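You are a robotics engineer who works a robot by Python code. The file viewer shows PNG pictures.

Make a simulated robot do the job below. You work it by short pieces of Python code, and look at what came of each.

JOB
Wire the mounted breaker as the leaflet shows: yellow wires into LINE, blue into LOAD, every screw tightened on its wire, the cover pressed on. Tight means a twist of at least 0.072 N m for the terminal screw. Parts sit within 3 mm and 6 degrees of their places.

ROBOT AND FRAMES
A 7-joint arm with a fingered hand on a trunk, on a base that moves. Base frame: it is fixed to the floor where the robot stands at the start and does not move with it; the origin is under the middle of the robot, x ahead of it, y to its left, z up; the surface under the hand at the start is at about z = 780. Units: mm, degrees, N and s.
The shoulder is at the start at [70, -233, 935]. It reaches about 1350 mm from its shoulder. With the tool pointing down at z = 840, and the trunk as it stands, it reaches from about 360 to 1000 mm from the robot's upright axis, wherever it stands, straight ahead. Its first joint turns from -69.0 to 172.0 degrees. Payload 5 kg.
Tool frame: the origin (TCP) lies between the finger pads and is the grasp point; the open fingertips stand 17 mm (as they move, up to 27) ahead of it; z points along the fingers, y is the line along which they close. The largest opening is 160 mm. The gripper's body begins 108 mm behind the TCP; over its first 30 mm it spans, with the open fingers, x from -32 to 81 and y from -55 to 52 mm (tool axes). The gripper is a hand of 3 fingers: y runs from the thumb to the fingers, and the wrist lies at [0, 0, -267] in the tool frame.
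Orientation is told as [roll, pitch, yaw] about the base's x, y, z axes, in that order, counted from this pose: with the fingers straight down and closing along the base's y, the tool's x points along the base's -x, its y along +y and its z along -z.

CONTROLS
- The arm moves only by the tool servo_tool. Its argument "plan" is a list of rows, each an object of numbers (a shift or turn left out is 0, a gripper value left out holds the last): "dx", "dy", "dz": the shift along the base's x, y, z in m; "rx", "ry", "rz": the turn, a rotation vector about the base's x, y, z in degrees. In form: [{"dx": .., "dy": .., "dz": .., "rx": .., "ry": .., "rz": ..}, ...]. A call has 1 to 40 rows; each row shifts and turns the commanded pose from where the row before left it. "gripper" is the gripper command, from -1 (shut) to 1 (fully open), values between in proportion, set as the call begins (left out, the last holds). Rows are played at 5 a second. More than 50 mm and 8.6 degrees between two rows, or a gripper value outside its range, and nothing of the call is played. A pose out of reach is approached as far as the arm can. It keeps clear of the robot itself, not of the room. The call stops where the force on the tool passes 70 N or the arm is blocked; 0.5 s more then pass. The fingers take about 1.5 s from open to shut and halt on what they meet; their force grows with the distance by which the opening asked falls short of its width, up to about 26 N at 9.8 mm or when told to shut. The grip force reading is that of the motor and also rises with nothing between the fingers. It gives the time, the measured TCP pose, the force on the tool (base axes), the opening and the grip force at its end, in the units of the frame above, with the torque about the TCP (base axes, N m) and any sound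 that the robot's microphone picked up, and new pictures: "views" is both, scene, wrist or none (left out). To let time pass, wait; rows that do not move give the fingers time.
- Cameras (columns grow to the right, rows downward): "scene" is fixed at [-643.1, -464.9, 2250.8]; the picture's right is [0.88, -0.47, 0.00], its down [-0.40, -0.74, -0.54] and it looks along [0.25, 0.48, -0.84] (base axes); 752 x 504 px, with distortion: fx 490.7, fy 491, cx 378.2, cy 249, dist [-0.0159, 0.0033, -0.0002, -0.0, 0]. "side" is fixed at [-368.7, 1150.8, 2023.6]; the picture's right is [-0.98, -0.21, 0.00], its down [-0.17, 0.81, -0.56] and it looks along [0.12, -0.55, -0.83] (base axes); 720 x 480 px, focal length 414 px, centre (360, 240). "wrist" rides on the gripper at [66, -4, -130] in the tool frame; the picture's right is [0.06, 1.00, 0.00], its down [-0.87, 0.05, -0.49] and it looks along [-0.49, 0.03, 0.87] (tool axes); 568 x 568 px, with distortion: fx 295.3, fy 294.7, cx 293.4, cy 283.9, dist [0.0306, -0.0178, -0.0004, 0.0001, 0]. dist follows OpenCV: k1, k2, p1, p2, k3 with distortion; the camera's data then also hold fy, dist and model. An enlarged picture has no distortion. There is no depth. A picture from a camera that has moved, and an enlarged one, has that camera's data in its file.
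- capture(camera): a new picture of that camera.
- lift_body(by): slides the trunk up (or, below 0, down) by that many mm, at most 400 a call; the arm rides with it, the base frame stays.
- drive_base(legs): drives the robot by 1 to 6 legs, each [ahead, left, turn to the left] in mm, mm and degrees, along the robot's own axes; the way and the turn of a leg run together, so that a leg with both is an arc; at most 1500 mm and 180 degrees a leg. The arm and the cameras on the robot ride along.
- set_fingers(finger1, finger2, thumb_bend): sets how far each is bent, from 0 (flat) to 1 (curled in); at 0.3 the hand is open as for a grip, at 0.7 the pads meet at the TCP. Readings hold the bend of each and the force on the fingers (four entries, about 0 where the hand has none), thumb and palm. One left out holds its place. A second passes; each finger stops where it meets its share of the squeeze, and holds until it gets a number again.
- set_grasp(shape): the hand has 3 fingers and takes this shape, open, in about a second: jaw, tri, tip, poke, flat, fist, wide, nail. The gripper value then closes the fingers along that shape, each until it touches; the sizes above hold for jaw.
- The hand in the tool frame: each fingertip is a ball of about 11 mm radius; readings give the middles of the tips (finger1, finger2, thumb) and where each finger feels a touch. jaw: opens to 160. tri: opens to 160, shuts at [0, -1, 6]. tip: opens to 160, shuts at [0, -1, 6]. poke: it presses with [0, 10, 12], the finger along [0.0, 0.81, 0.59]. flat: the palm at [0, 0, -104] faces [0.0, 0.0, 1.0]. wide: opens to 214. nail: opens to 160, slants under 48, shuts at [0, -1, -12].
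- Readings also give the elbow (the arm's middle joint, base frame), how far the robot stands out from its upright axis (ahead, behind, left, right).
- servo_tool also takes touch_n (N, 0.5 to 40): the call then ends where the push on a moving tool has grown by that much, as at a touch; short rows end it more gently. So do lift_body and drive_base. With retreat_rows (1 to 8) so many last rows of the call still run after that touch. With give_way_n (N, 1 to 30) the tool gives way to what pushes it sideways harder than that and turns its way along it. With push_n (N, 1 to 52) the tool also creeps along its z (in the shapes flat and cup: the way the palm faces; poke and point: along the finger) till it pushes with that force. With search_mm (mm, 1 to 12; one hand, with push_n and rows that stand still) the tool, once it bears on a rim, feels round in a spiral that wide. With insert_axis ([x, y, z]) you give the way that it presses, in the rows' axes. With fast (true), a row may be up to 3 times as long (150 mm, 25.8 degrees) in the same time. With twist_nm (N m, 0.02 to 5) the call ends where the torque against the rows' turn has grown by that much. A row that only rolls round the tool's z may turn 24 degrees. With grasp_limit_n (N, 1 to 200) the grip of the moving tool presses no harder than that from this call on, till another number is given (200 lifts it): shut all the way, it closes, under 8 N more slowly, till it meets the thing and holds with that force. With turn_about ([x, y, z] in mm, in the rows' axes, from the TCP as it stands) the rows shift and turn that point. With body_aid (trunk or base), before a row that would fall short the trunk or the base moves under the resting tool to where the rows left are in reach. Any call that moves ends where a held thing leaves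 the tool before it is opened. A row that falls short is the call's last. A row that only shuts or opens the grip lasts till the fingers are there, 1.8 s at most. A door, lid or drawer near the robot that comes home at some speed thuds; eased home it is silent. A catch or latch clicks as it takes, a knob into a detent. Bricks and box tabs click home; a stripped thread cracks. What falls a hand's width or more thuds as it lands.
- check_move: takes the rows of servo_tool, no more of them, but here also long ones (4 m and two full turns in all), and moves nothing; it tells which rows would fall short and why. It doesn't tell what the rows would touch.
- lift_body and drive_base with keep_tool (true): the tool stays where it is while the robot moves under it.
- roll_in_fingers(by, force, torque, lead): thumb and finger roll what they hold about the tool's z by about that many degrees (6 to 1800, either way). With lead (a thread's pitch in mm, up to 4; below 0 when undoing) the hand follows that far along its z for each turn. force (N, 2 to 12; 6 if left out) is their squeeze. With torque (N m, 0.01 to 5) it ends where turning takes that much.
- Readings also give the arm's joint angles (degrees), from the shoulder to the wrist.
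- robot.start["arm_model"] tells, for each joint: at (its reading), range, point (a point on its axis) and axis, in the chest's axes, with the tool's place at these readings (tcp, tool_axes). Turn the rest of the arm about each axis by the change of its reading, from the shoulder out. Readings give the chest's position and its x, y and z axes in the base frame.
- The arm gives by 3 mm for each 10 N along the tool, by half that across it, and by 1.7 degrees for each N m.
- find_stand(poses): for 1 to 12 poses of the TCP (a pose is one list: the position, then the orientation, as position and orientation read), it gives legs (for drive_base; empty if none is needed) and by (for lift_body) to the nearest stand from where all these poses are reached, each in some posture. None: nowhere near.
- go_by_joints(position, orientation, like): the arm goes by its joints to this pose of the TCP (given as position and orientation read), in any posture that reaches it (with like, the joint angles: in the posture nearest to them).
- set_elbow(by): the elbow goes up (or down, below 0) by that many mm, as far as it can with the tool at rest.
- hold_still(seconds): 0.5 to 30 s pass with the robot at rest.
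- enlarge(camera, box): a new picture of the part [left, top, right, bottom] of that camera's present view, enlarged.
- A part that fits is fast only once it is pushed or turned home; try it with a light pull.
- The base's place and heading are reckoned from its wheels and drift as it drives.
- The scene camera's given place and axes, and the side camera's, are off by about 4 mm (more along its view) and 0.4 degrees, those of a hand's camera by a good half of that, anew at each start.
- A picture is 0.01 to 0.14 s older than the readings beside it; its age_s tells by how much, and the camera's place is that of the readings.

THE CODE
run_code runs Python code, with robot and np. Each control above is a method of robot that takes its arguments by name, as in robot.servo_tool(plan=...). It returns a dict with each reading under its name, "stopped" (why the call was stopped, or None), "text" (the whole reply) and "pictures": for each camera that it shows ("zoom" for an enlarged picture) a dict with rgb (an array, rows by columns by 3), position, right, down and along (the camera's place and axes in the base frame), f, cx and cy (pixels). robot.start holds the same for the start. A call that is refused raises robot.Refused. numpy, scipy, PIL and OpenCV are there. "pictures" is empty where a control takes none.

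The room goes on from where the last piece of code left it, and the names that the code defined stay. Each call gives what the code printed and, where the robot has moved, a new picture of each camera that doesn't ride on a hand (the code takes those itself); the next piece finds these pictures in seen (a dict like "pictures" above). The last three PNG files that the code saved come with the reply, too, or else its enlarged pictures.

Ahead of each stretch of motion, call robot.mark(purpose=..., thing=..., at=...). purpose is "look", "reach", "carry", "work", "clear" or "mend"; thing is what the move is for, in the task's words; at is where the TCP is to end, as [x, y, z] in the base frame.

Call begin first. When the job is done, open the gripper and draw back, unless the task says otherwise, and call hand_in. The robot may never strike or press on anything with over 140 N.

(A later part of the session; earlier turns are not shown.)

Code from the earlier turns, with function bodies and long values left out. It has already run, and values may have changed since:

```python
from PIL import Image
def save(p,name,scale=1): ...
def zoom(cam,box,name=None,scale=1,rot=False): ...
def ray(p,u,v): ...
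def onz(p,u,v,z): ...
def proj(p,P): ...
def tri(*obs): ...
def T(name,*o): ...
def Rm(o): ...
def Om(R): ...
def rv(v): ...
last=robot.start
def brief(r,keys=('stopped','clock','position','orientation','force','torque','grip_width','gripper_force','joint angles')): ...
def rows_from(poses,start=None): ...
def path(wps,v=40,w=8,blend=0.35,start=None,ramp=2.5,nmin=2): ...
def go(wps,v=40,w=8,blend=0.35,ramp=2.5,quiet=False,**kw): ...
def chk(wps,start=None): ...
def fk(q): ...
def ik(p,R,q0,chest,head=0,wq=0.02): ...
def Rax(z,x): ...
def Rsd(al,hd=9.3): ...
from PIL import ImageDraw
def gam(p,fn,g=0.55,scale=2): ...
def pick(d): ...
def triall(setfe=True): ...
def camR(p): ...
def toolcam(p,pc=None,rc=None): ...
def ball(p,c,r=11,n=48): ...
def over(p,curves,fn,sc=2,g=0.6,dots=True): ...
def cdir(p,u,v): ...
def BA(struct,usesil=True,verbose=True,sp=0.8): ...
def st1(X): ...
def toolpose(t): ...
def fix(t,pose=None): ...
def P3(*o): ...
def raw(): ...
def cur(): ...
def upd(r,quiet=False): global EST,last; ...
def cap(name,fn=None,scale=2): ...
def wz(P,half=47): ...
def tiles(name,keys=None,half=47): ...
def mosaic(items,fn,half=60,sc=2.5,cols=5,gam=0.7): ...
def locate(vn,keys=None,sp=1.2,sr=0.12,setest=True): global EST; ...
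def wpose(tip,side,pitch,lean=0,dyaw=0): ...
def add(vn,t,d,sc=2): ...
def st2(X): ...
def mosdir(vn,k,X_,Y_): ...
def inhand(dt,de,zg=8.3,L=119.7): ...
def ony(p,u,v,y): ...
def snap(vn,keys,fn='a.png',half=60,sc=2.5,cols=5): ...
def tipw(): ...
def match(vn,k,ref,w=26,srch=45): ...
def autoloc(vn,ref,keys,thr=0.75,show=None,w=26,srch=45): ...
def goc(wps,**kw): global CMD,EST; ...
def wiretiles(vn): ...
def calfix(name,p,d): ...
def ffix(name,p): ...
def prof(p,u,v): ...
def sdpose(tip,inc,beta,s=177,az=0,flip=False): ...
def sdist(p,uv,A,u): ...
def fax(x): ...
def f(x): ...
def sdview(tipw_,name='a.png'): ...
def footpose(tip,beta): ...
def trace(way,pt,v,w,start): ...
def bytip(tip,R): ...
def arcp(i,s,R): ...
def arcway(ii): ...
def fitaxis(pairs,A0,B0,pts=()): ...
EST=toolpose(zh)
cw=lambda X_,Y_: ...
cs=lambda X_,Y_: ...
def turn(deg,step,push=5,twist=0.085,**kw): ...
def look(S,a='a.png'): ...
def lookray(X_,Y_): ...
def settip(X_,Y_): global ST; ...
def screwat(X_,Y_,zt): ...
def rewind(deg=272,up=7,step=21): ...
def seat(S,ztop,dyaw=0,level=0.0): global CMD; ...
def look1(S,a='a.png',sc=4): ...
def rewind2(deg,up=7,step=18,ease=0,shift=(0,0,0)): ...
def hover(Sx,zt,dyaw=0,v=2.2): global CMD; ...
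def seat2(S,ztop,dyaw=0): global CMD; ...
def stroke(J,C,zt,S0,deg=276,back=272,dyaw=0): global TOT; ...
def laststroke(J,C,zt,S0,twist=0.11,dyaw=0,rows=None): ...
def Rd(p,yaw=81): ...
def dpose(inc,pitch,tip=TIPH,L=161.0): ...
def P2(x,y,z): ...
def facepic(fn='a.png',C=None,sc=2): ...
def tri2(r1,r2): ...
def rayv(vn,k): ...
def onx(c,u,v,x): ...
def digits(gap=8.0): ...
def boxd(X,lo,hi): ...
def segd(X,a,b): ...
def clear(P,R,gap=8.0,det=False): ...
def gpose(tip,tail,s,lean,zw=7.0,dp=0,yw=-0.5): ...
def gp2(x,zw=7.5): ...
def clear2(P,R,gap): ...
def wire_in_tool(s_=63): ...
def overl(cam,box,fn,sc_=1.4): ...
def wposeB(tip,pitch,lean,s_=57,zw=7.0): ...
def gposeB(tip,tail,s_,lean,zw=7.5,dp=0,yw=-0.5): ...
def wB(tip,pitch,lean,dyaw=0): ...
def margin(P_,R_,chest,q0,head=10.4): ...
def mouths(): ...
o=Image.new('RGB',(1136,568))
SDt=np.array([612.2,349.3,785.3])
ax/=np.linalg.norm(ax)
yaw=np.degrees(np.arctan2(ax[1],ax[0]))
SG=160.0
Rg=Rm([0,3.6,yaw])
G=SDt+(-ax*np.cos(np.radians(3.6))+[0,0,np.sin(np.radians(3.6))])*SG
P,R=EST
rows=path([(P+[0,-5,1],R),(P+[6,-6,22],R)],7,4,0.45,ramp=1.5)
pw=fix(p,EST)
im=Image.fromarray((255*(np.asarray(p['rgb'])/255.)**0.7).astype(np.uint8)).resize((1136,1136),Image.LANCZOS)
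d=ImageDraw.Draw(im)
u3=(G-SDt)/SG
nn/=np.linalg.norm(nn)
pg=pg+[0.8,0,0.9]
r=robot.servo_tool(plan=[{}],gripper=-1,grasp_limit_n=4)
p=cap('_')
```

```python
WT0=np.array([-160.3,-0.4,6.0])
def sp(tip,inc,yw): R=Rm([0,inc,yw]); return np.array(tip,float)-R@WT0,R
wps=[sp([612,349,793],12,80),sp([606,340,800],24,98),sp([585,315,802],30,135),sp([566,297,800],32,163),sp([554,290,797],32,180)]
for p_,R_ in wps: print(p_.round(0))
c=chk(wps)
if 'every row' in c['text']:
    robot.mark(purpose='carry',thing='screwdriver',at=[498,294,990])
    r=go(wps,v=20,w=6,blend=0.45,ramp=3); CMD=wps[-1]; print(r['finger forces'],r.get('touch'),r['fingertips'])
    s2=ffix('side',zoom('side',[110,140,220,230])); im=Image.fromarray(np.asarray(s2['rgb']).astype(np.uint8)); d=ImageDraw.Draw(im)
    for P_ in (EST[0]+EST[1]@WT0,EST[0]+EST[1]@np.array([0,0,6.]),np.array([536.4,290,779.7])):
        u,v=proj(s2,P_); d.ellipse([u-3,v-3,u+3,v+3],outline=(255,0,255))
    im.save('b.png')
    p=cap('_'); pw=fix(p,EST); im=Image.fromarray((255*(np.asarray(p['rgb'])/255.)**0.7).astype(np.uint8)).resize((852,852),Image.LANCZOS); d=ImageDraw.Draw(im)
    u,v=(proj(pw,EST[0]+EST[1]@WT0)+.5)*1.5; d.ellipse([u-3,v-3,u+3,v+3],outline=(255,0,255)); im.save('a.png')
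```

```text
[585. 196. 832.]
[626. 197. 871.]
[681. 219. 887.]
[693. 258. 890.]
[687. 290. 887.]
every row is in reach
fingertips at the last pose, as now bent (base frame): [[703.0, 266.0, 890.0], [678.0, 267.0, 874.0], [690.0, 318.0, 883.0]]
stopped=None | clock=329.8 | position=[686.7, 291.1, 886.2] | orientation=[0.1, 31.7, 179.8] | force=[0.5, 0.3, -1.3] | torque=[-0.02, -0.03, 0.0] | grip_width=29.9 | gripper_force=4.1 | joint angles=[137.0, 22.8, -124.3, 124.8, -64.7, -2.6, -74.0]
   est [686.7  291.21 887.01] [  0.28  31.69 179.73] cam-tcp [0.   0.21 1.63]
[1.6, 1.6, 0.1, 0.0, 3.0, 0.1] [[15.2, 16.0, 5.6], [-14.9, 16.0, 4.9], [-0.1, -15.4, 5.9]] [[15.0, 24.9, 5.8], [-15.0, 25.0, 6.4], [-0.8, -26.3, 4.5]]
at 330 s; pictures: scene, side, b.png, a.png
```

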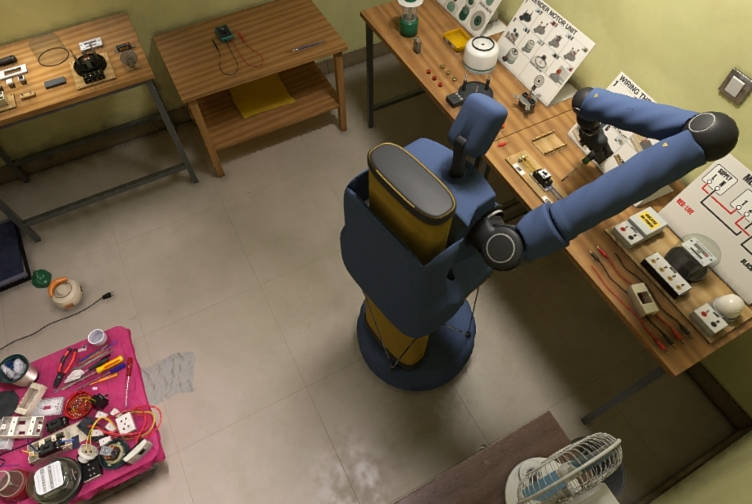

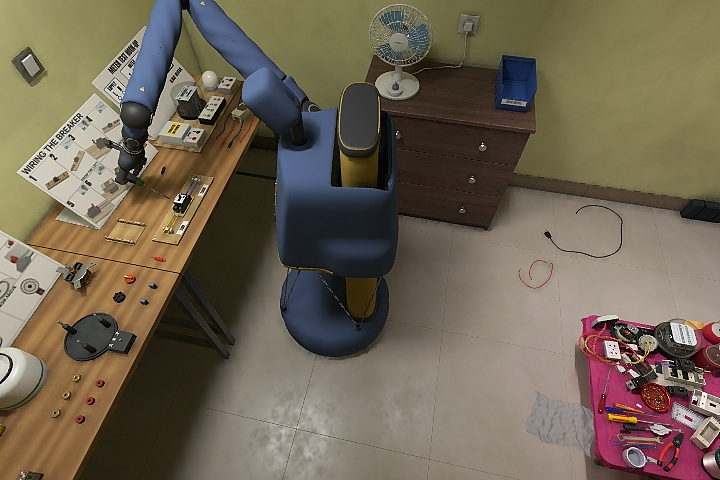

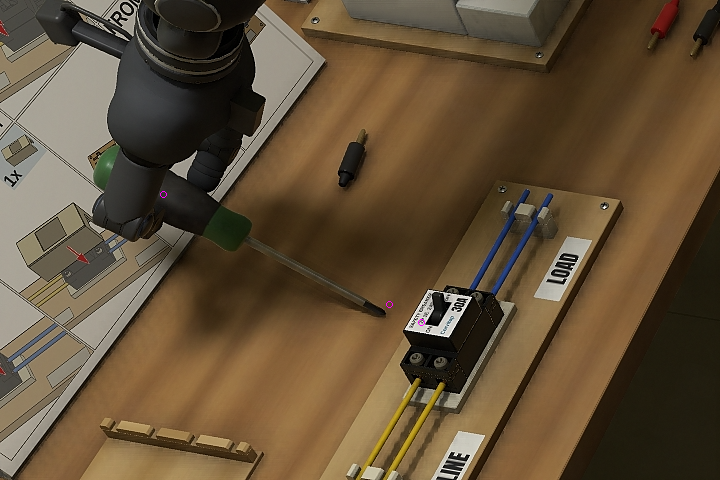

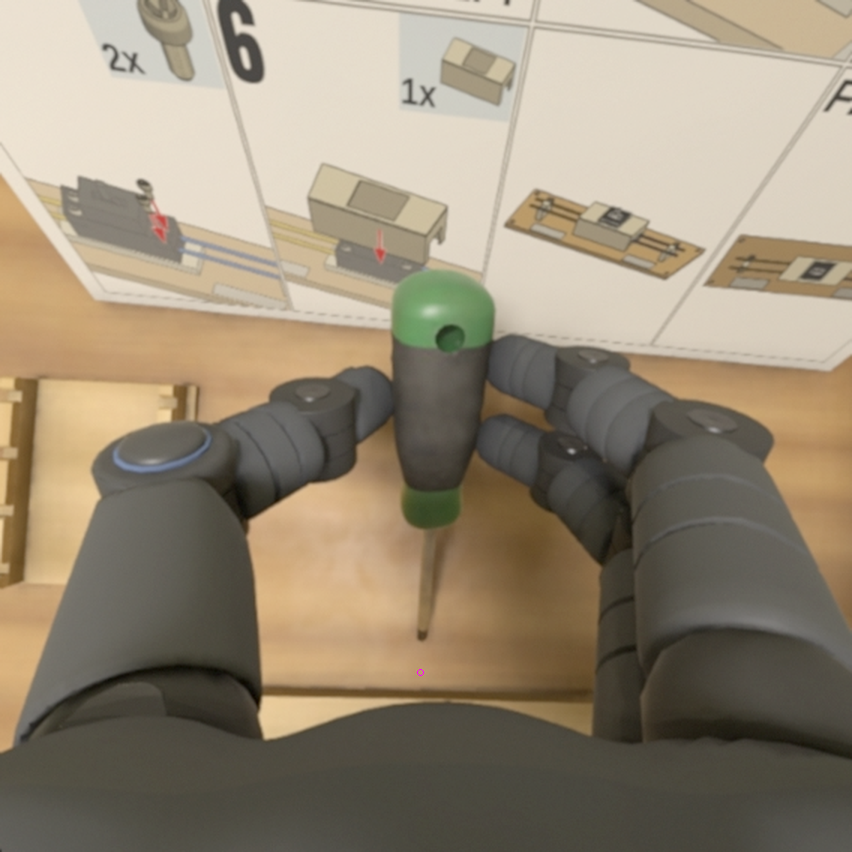

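```python
tp=onz(pw,422/1.5,637/1.5,781); Gw=EST[0]+EST[1]@np.array([0,0,6.]); print(tp,onz(s2,385,314,781),np.linalg.norm(Gw-tp),np.degrees(np.arcsin((Gw[2]-tp[2])/np.linalg.norm(Gw-tp))))
print('edge',onz(pw,422/1.5,696/1.5,790.5),onz(pw,422/1.5,689/1.5,779.7))
TIP=np.array([537.8,290.5,780.3]); hh=np.array([-1.,0,0]); GC=np.array([0,0.5,6.])
def ap(i,s_,pt,yw=180): R=Rm([0,pt,yw]); return arcp(i,s_,R),R
A=[ap(39.5,160,31),ap(46,159.7,27),ap(54,159.5,22),ap(62,159.3,17),ap(70,159.2,12),ap(78,159,7),ap(85,159,3),ap(90,159,0)]
for p_,R_ in A: print(p_.round(1))
c=chk(A)
```

```text
[564.27 291.75 781.  ] [564.95 289.31 781.  ] 161.10591526922545 38.78160200693254
edge [537.14 290.37 790.5 ] [534.95 290.32 779.7 ]
[658.2 291.  887.2]
[646.  291.  900.5]
[629.3 291.  914.9]
[610.8 291.  926.7]
[591.  291.  935.8]
[570.1 291.  941.8]
[551.3 291.  944.7]
[537.8 291.  945.3]
every row is in reach
fingertips at the last pose, as now bent (base frame): [[554.0, 265.0, 939.0], [524.0, 265.0, 939.0], [538.0, 316.0, 940.0]]
at 330 s; pictures: scene, side
```

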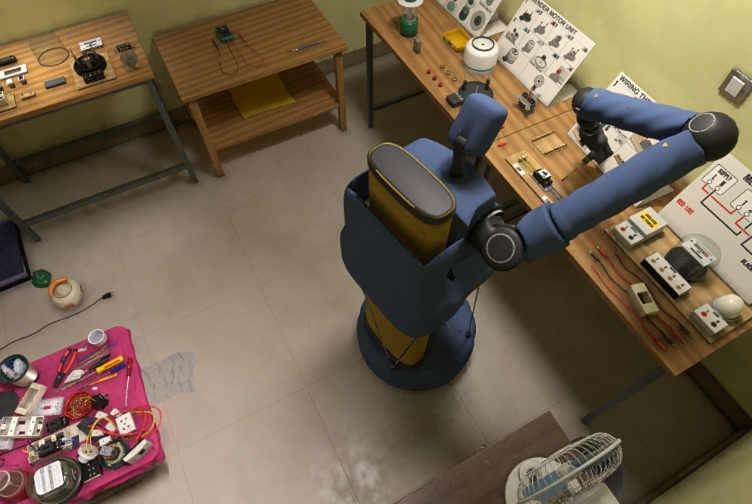

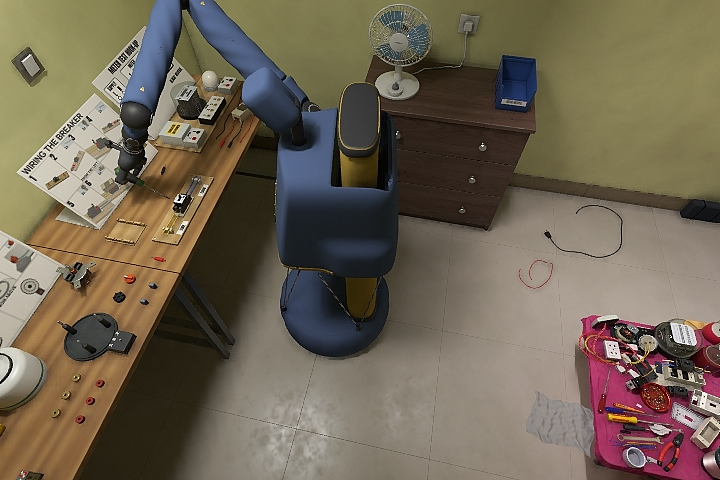

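```python
A=[ap(39.5,160.5,31),ap(46,160,27),ap(54,159.7,22),ap(62,159.6,17),ap(70,159.5,12)]
r=go(A,v=9,w=3,blend=0.3,ramp=2.5); CMD=A[-1]; print(r['finger forces'],r.get('touch'),r['fingertips'])
def sidedrv(fn='b.png'):
    s2=ffix('side',zoom('side',[125,140,215,230])); im=Image.fromarray((255*(np.asarray(s2['rgb'])/255.)**0.7).astype(np.uint8)); d=ImageDraw.Draw(im)
    for P_ in (TIP,EST[0]+EST[1]@GC):
        u,v=proj(s2,P_); d.ellipse([u-3,v-3,u+3,v+3],outline=(255,0,255))
    im.save(fn); return s2
s2=sidedrv()
p=cap('_'); pw=fix(p,EST); im=Image.fromarray((255*(np.asarray(p['rgb'])/255.)**0.7).astype(np.uint8)).resize((852,852),Image.LANCZOS); d=ImageDraw.Draw(im)
u,v=(proj(pw,TIP)+.5)*1.5; d.ellipse([u-3,v-3,u+3,v+3],outline=(255,0,255)); im.save('a.png')
```

```text
stopped=None | clock=333.1 | position=[592.3, 289.4, 935.3] | orientation=[-0.5, 12.1, -179.8] | force=[2.1, 0.7, 0.6] | torque=[-0.01, -0.06, 0.01] | grip_width=29.1 | gripper_force=4.1 | joint angles=[140.7, 26.8, -118.0, 123.6, -65.6, 23.4, -77.1]
   est [592.05 289.91 935.87] [  -0.51   12.09 -179.78] cam-tcp [-0.49  1.03  1.13]
[2.3, 0.0, 0.0, 0.0, 2.1, 0.0] [[13.0, 16.3, 4.8], None, [2.7, -15.3, 6.6]] [[15.0, 24.9, 5.8], [-15.2, 22.4, 4.8], [1.1, -25.3, 3.7]]
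at 333 s; pictures: scene, side, b.png, a.png
```

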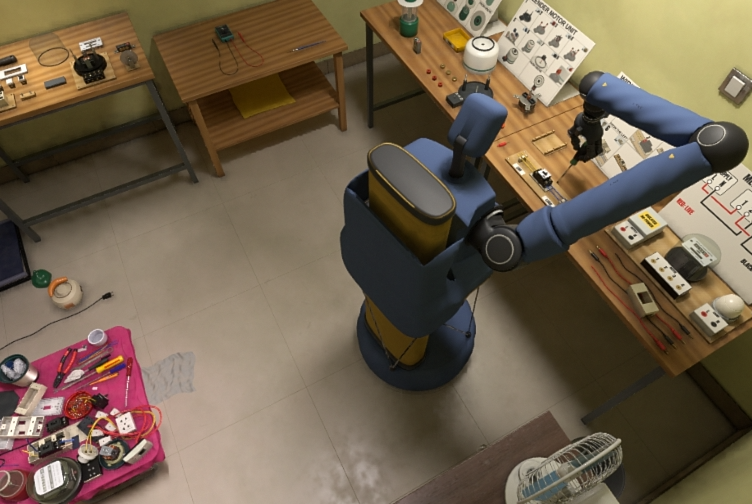

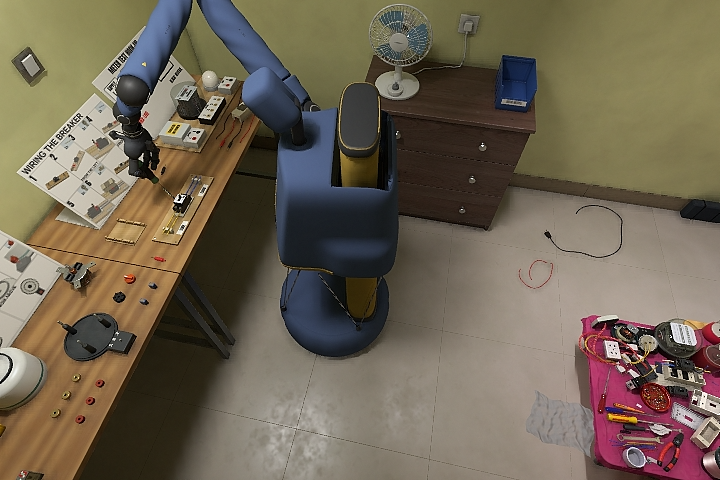

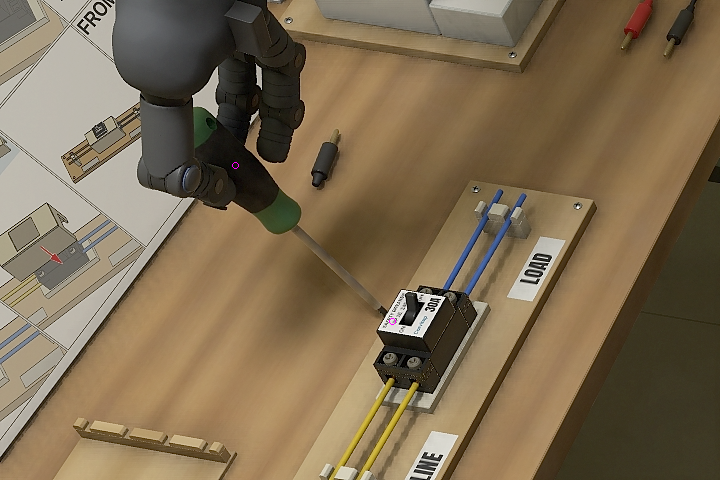

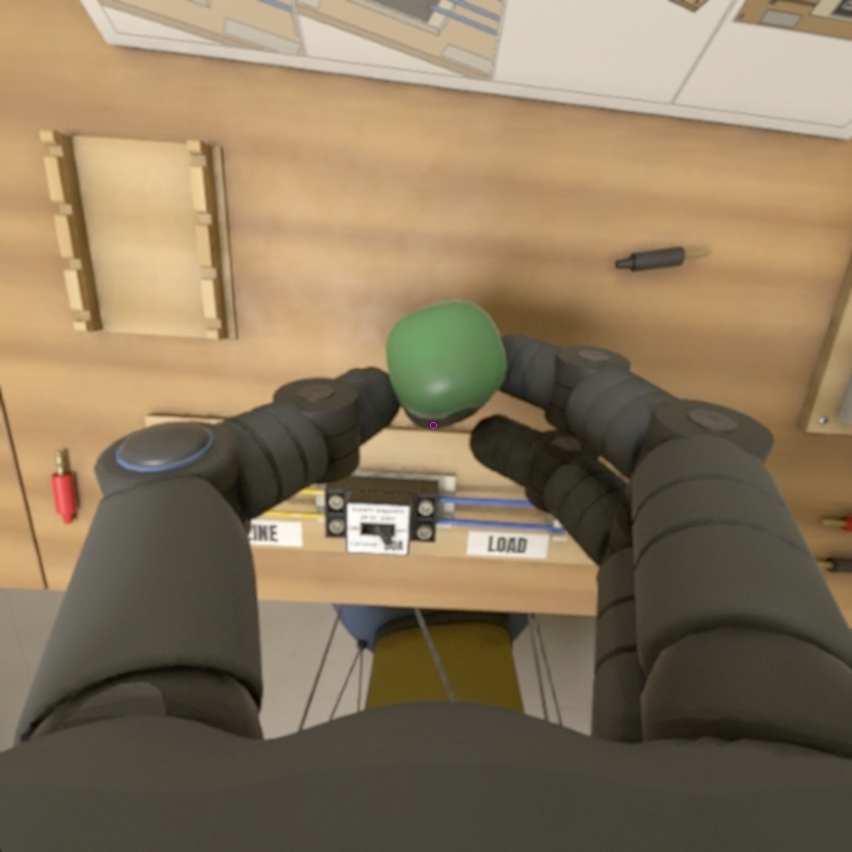

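```python
GC=np.array([6.5,0,5.5]); Gw=EST[0]+EST[1]@GC; s_=np.linalg.norm(Gw-TIP); print(s_,np.degrees(np.arcsin((Gw[2]-TIP[2])/s_)))
TIP=np.array([538.4,290.3,780.2])
A=[ap(76,s_-0.2,8),ap(84,s_-0.3,3.5),ap(90.3,s_-0.3,0)]
r=go(A,v=7,w=2.5,blend=0.3,ramp=2); CMD=A[-1]; print(r['finger forces'],r.get('touch'),r['fingertips'])
s2=sidedrv()
p=cap('_'); pw=fix(p,EST); im=Image.fromarray((255*(np.asarray(p['rgb'])/255.)**0.7).astype(np.uint8)).resize((852,852),Image.LANCZOS); d=ImageDraw.Draw(im)
u,v=(proj(pw,TIP)+.5)*1.5; d.ellipse([u-3,v-3,u+3,v+3],outline=(255,0,255)); im.save('a.png')
```

```text
163.6509258984359 67.82717347218858
stopped=None | clock=335.4 | position=[531.4, 291.4, 949.5] | orientation=[0.3, 0.0, 179.9] | force=[-0.1, -0.2, 0.8] | torque=[-0.01, -0.01, -0.01] | grip_width=27.7 | gripper_force=3.8 | joint angles=[140.6, 27.4, -115.2, 122.9, -66.2, 37.0, -76.3]
   est [531.03 291.37 949.23] [  0.44   0.07 179.98] cam-tcp [-0.75 -0.07 -0.54]
[2.3, 0.1, 0.1, 0.0, 2.1, 0.0] [[11.8, 16.0, 6.2], None, [4.2, -14.9, 5.3]] [[14.7, 23.8, 6.4], [-15.5, 22.3, 4.8], [-0.4, -25.4, 5.6]]
at 335 s; pictures: scene, side, b.png, a.png
```

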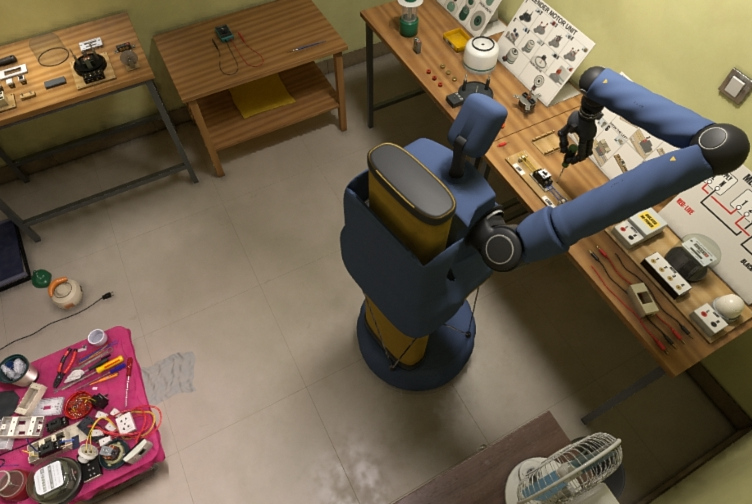

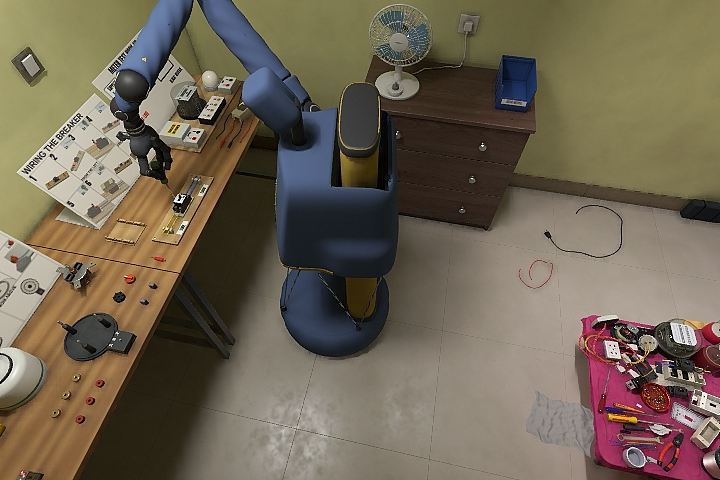

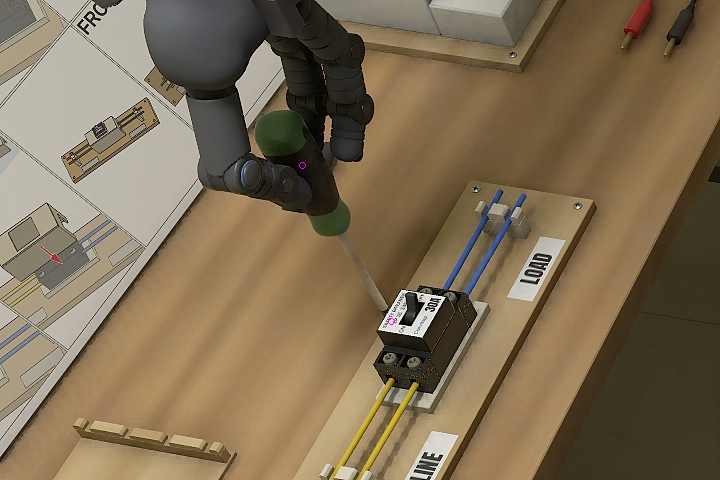

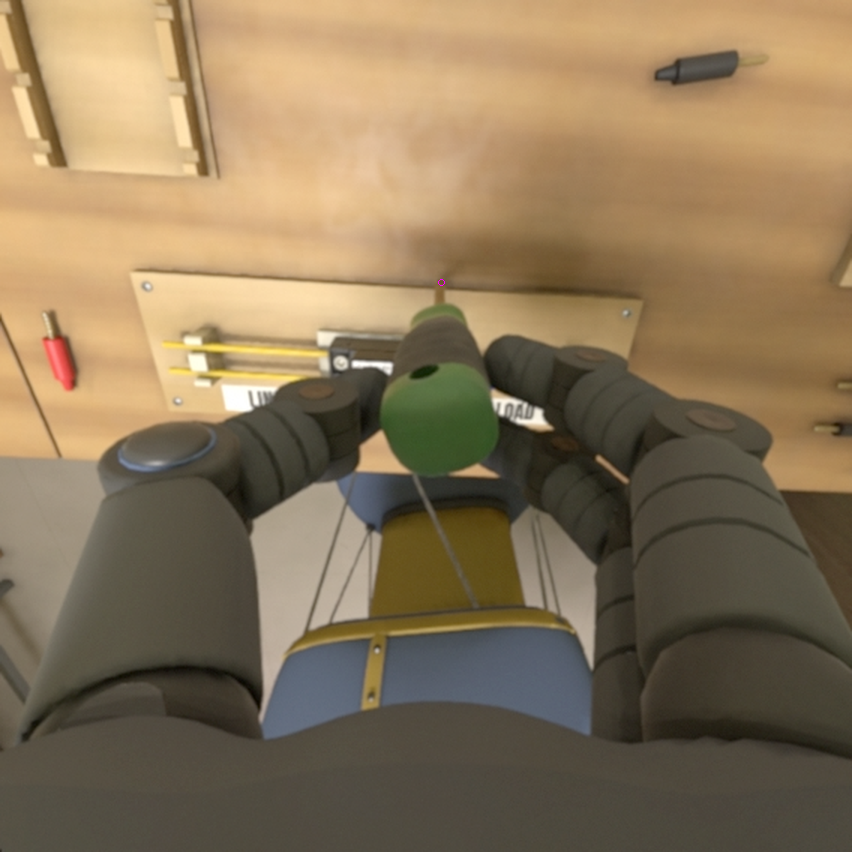

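```python
print(last['bend'])
TIP=np.array([540.0,290.3,780.0]); GC=np.array([0,0.5,6.0])
A=[ap(99,163.0,-9)]; print(A[0][0])
r=go(A,v=7,w=2.5,ramp=1.5); CMD=A[-1]; print(r['finger forces'],r.get('touch'),r['fingertips'],r['bend'])
s2=sidedrv()
```

```text
[0.63, 0.65, 0.63]
[515.44 290.8  946.92]
stopped=None | clock=336.8 | position=[516.1, 290.0, 946.5] | orientation=[-0.2, -9.1, 180.0] | force=[-0.7, 0.4, 2.8] | torque=[0.0, -0.05, -0.01] | grip_width=27.6 | gripper_force=3.9 | joint angles=[138.8, 28.1, -115.8, 120.3, -65.4, 44.8, -78.5]
   est [515.71 290.37 947.22] [ -0.1   -9.08 179.92] cam-tcp [-0.79  0.74  1.43]
[2.3, 0.0, 0.1, 0.0, 2.1, 0.0] [[12.6, 16.4, 6.3], None, [2.6, -15.1, 3.4]] [[14.7, 23.8, 6.4], [-15.5, 22.3, 4.8], [-0.4, -25.4, 5.6]] [0.63, 0.65, 0.63]
at 337 s; pictures: scene, side, b.png
```

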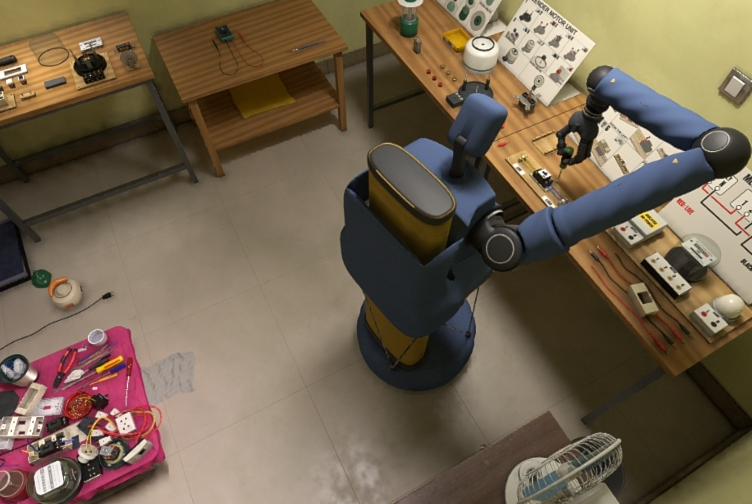

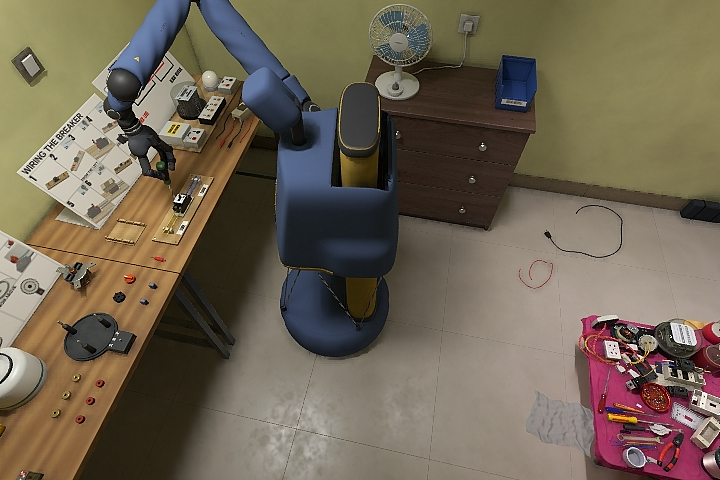

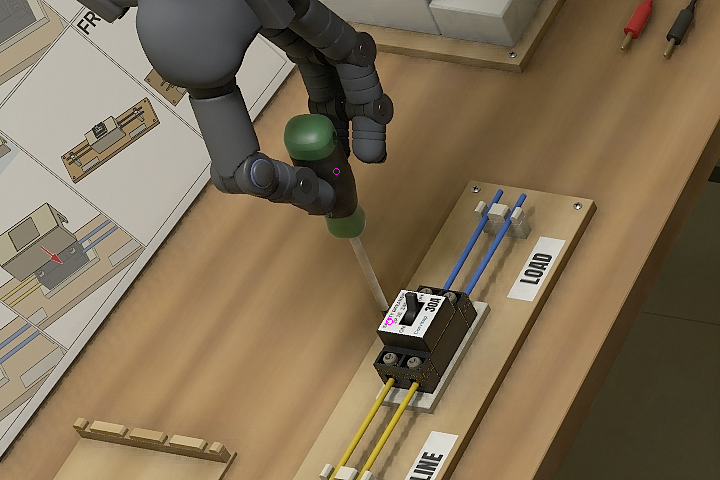

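```python
r=robot.set_fingers(finger1=0.61); upd(r); print(r['finger forces'],r.get('touch'),r['fingertips'],r['bend'])
s2=sidedrv()
p=cap('_'); Image.fromarray((255*(np.asarray(p['rgb'])/255.)**0.7).astype(np.uint8)).resize((852,852),Image.LANCZOS).crop((250,200,650,600)).save('a.png')
```

```text
stopped=None | clock=337.6 | position=[516.7, 290.9, 947.1] | orientation=[-0.2, -9.2, 180.0] | force=[0.1, 0.0, -0.1] | torque=[0.0, -0.02, 0.0] | grip_width=39.9 | gripper_force=0.4 | joint angles=[138.8, 28.1, -115.8, 120.3, -65.4, 44.8, -78.5]
   est [516.03 291.3  947.63] [ -0.13  -9.1  179.86] cam-tcp [-1.33  0.81  1.06]
[0.0, 0.1, 0.1, 0.0, 0.1, 0.0] None [[14.8, 27.5, 5.8], [-15.5, 22.3, 4.8], [-0.4, -25.4, 5.6]] [0.61, 0.65, 0.63]
at 338 s; pictures: scene, side, b.png, a.png
```

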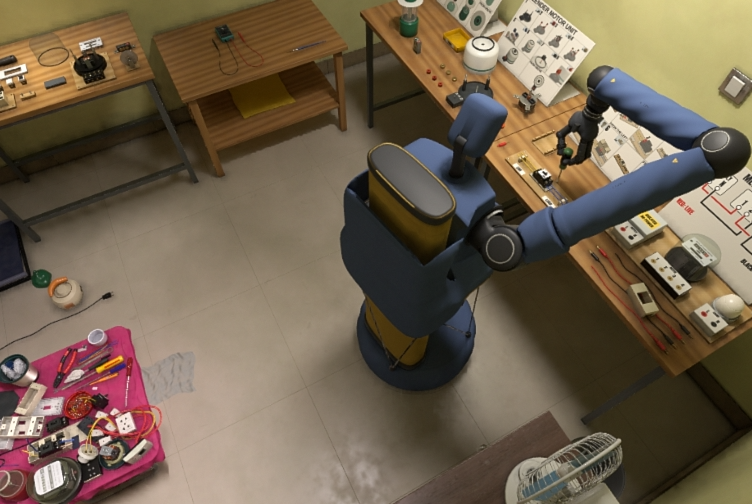

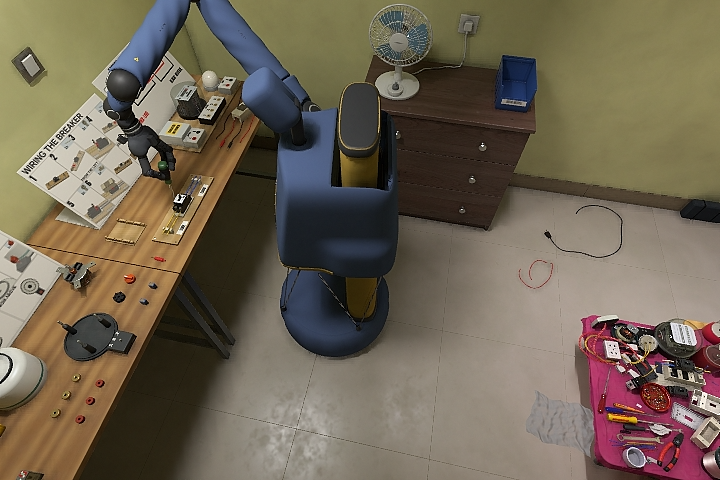

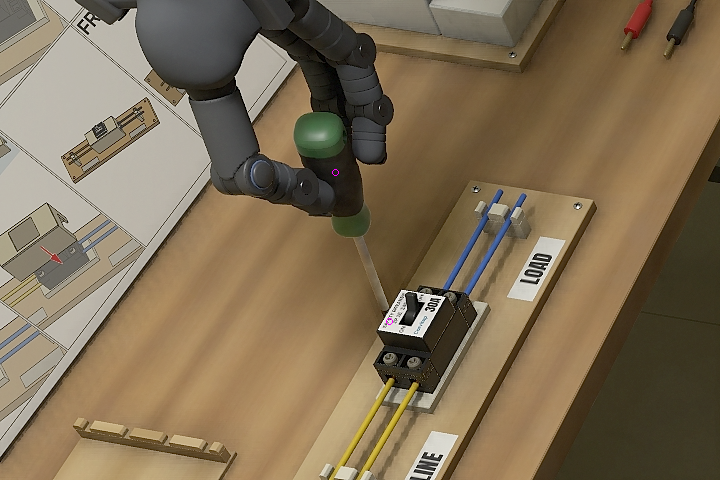

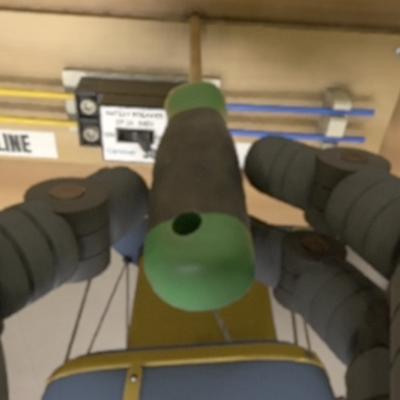

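```python
r=robot.servo_tool(plan=[{},{}],gripper=-1,grasp_limit_n=20); upd(r); print(r['finger forces'],r.get('touch'),r['fingertips'],r['bend'])
p=cap('_'); Image.fromarray((255*(np.asarray(p['rgb'])/255.)**0.7).astype(np.uint8)).resize((852,852),Image.LANCZOS).crop((250,200,650,600)).save('b.png')
LZ=float((EST[1].T@(TIP-EST[0]))[2]); GRIP=np.array([0,0.5,6.]); ST=np.array([0,0.5,LZ]); print(LZ,EST[1].T@(TIP-EST[0]))
z=look1(TIP)
```

```text
stopped=None | clock=338.6 | position=[516.8, 290.9, 947.0] | orientation=[-0.2, -9.2, 180.0] | force=[0.2, -0.7, -1.0] | torque=[-0.01, -0.02, 0.03] | grip_width=23.2 | gripper_force=14.1 | joint angles=[138.8, 28.1, -115.8, 120.3, -65.4, 44.8, -78.5]
   est [516.14 291.3  947.48] [ -0.13  -9.09 179.85] cam-tcp [-1.33  0.81  0.96]
[5.5, 2.6, 0.0, 0.1, 7.8, 0.1] [[12.9, 18.2, 6.9], [-8.4, 13.9, 3.3], [3.9, -12.1, 4.2]] [[14.9, 25.5, 6.5], [-14.8, 19.0, 6.2], [0.1, -20.9, 5.1]] [0.62, 0.66, 0.65]
161.59861200405962 [ 50.04   1.29 161.6 ]
predicted junction px [ 243. 2183.]
at 339 s; pictures: scene, side, b.png, a.png
```

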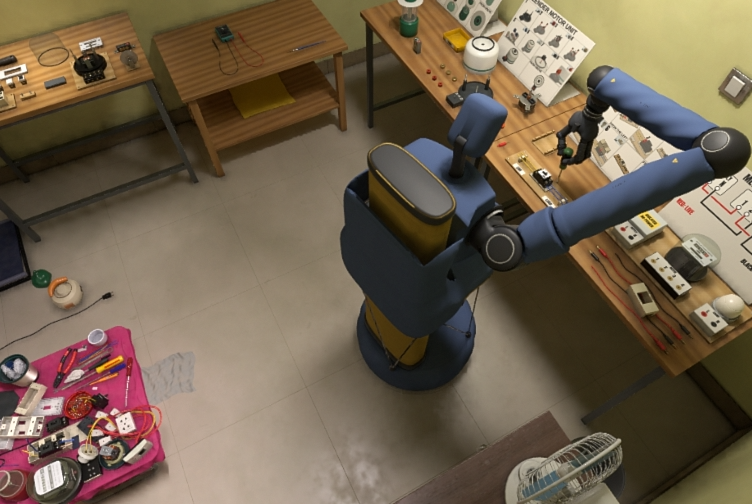

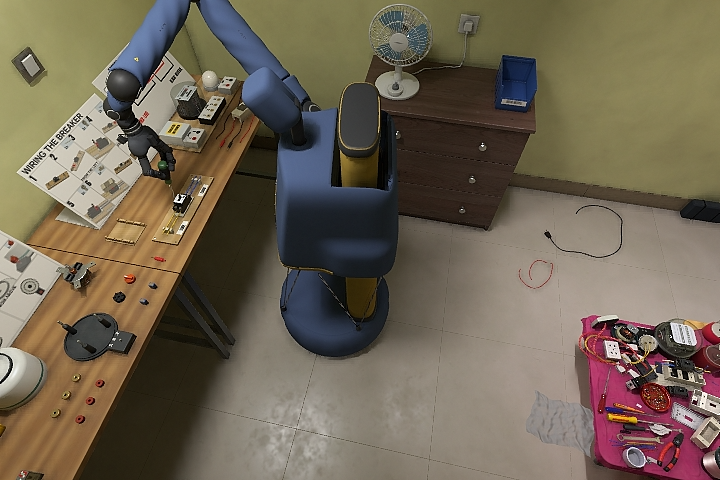

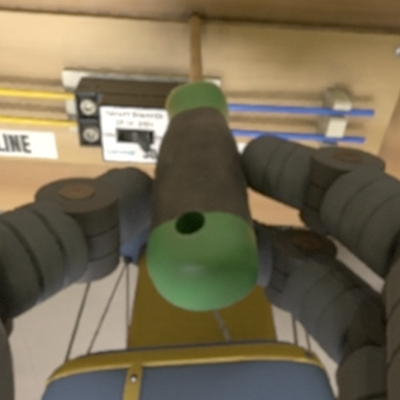

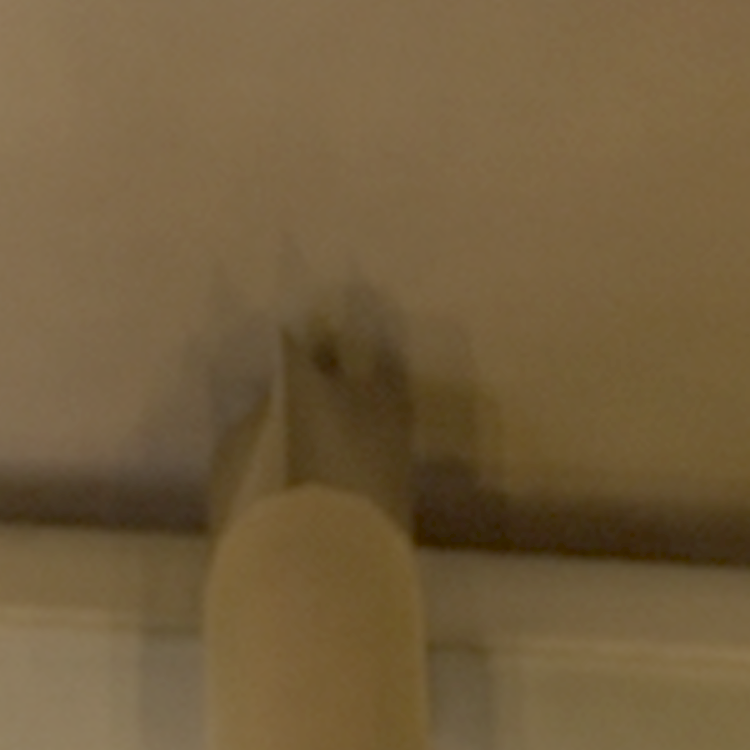

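```python
P,R=EST; Gw=P+R@np.array([1.0,1.5,5.5]); u=(TIP-Gw)/np.linalg.norm(TIP-Gw); a=np.cross(R[:,2],u); ang=np.degrees(np.arcsin(np.linalg.norm(a))); a/=np.linalg.norm(a); print(ang,a)
wts=np.array([0.4,0.8,1,1,1,1,1,0.8,0.4]); wts*=ang/wts.sum()
rows=[{}]+[dict(rx=float(a[0]*w),ry=float(a[1]*w),rz=float(a[2]*w)) for w in wts]
r=robot.servo_tool(plan=rows,turn_about=[float(v) for v in Gw-P],gripper=-1,grasp_limit_n=5,push_n=2.2); upd(r); print(r['finger forces'],r.get('touch'),r['fingertips'],r['bend'])
print(EST[1].T@(TIP-EST[0]))
p=cap('_'); Image.fromarray((255*(np.asarray(p['rgb'])/255.)**0.7).astype(np.uint8)).resize((852,852),Image.LANCZOS).crop((250,200,650,600)).save('b.png')
LZ=float((EST[1].T@(TIP-EST[0]))[2]); ST=np.array([0,0.5,LZ]); z=look1(TIP)
```

```text
17.440950058693186 [ 0. -1. -0.]
stopped=None | clock=341.0 | position=[514.8, 290.7, 943.0] | orientation=[-0.3, 8.4, 179.9] | force=[-0.4, -0.6, 0.8] | torque=[0.0, 0.0, 0.0] | grip_width=22.5 | gripper_force=4.9 | joint angles=[142.2, 27.6, -113.1, 129.8, -65.6, 28.7, -69.5]
   est [514.47 290.9  942.71] [ -0.21   8.55 179.85] cam-tcp [-0.65  0.4  -0.58]
[3.4, 1.4, 0.1, 0.0, 4.0, 0.0] [[12.0, 18.7, 6.7], [-6.6, 13.9, 4.2], [2.5, -12.1, 4.5]] [[14.4, 26.8, 7.4], [-14.8, 19.0, 6.2], [0.1, -20.9, 5.1]] [0.62, 0.66, 0.65]
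[  1.06   1.13 164.69]
predicted junction px [354. 515.]
at 341 s; pictures: scene, side, b.png, a.png
```

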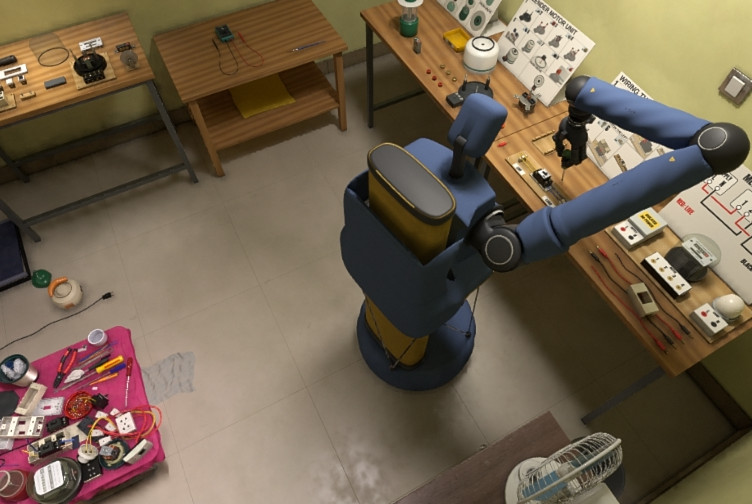

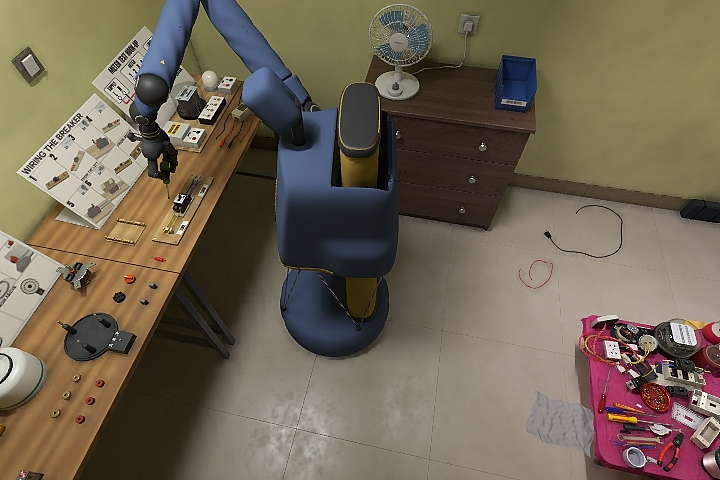

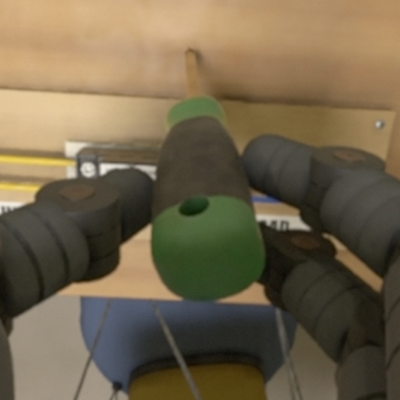

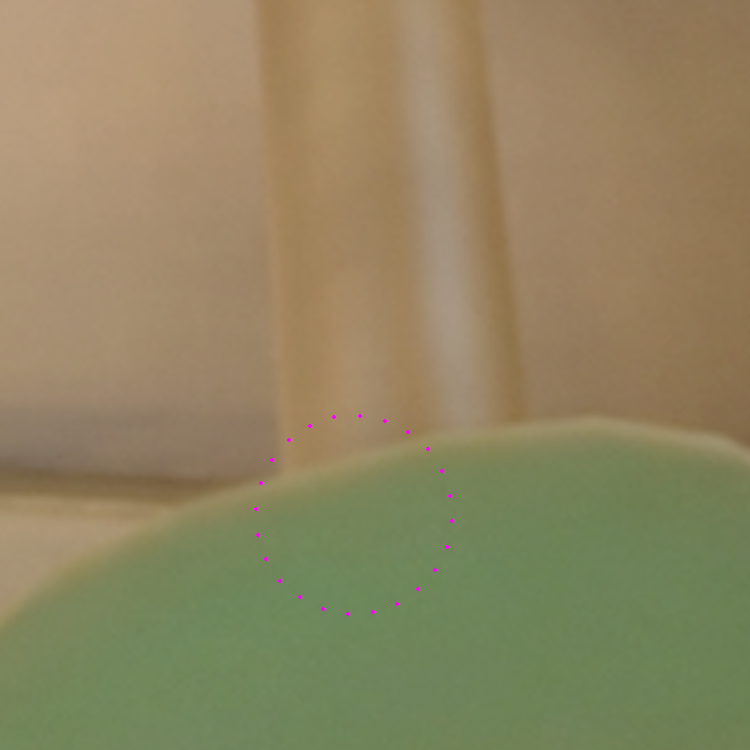

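```python
import inspect
p=cap('cur','a.png',2)
s=zoom('side',[130,140,230,240],'b.png')
sc=zoom('scene',[470,130,590,250],'c.png')
print(last['fingertips'],last['finger forces'],last['bend'],last['force'],last['joint angles'])
```

```text
[[14.4, 26.8, 7.4], [-14.8, 19.0, 6.2], [0.1, -20.9, 5.1]] [3.4, 1.4, 0.1, 0.0, 4.0, 0.0] [0.62, 0.66, 0.65] [-0.4, -0.6, 0.8] [142.2, 27.6, -113.1, 129.8, -65.6, 28.7, -69.5]
at 341 s; pictures: a.png, b.png, c.png
```

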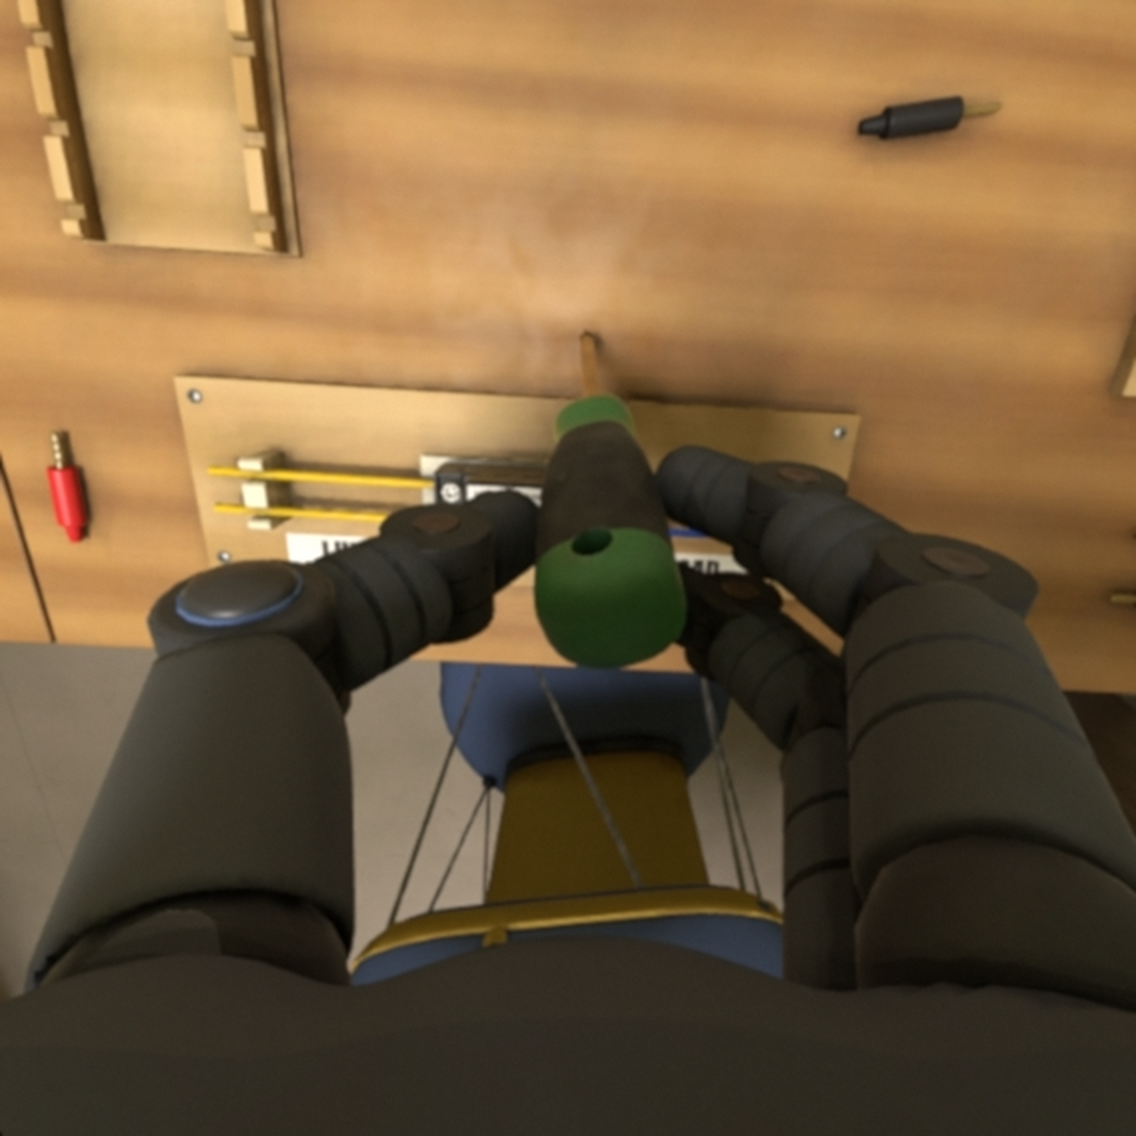

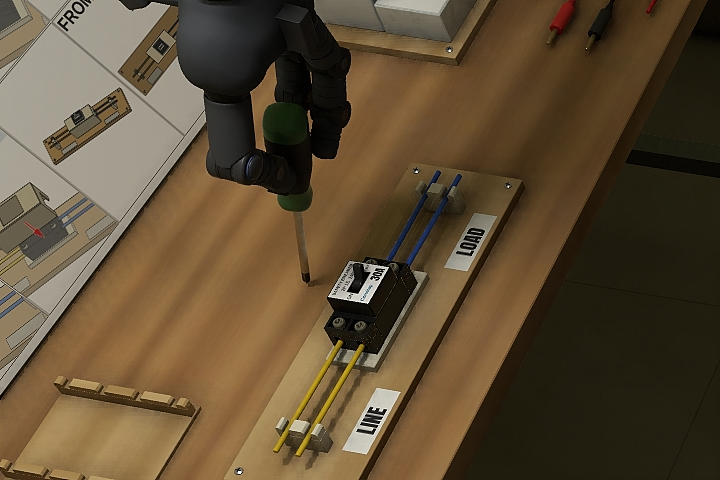

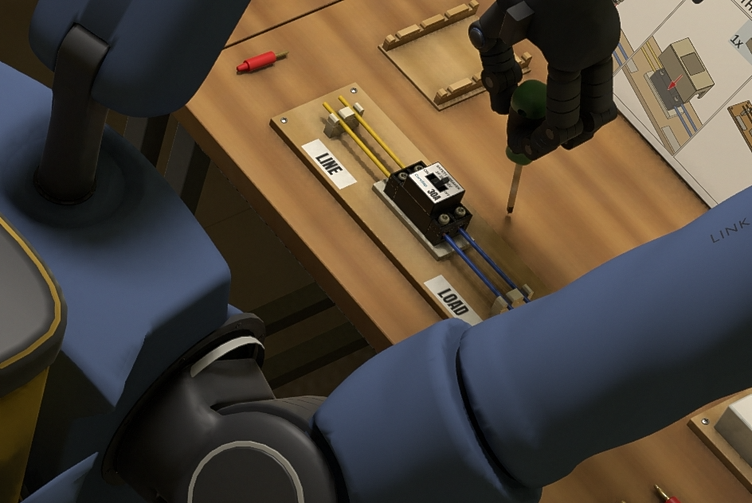

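```python
q=fix(p,EST); T=onz(q,294,166.5,779.7+0.5); print('wrist',T,EST[1].T@(T-EST[0]))
s2=ffix('side',s); T2=onz(s2,307,283,780.2); print('side',T2,EST[1].T@(T2-EST[0]))
s3=ffix('scene',sc); T3=onz(s3,510,213,780.2); print('scene',T3,EST[1].T@(T3-EST[0]))
z=wz(T); Image.fromarray(np.asarray(z['rgb']).astype(np.uint8)).save('a.png')
print(z['rgb'].shape, proj(fix(z,EST),T))
```

```text
wrist [566.4  292.48 780.2 ] [ 27.19  -1.11 168.43]
side [568.15 289.71 780.2 ] [ 28.92   1.66 168.68]
scene [569.01 291.44 780.2 ] [ 29.77  -0.07 168.81]
(568, 568, 3) [290.09 285.43]
at 341 s; pictures: a.png
```

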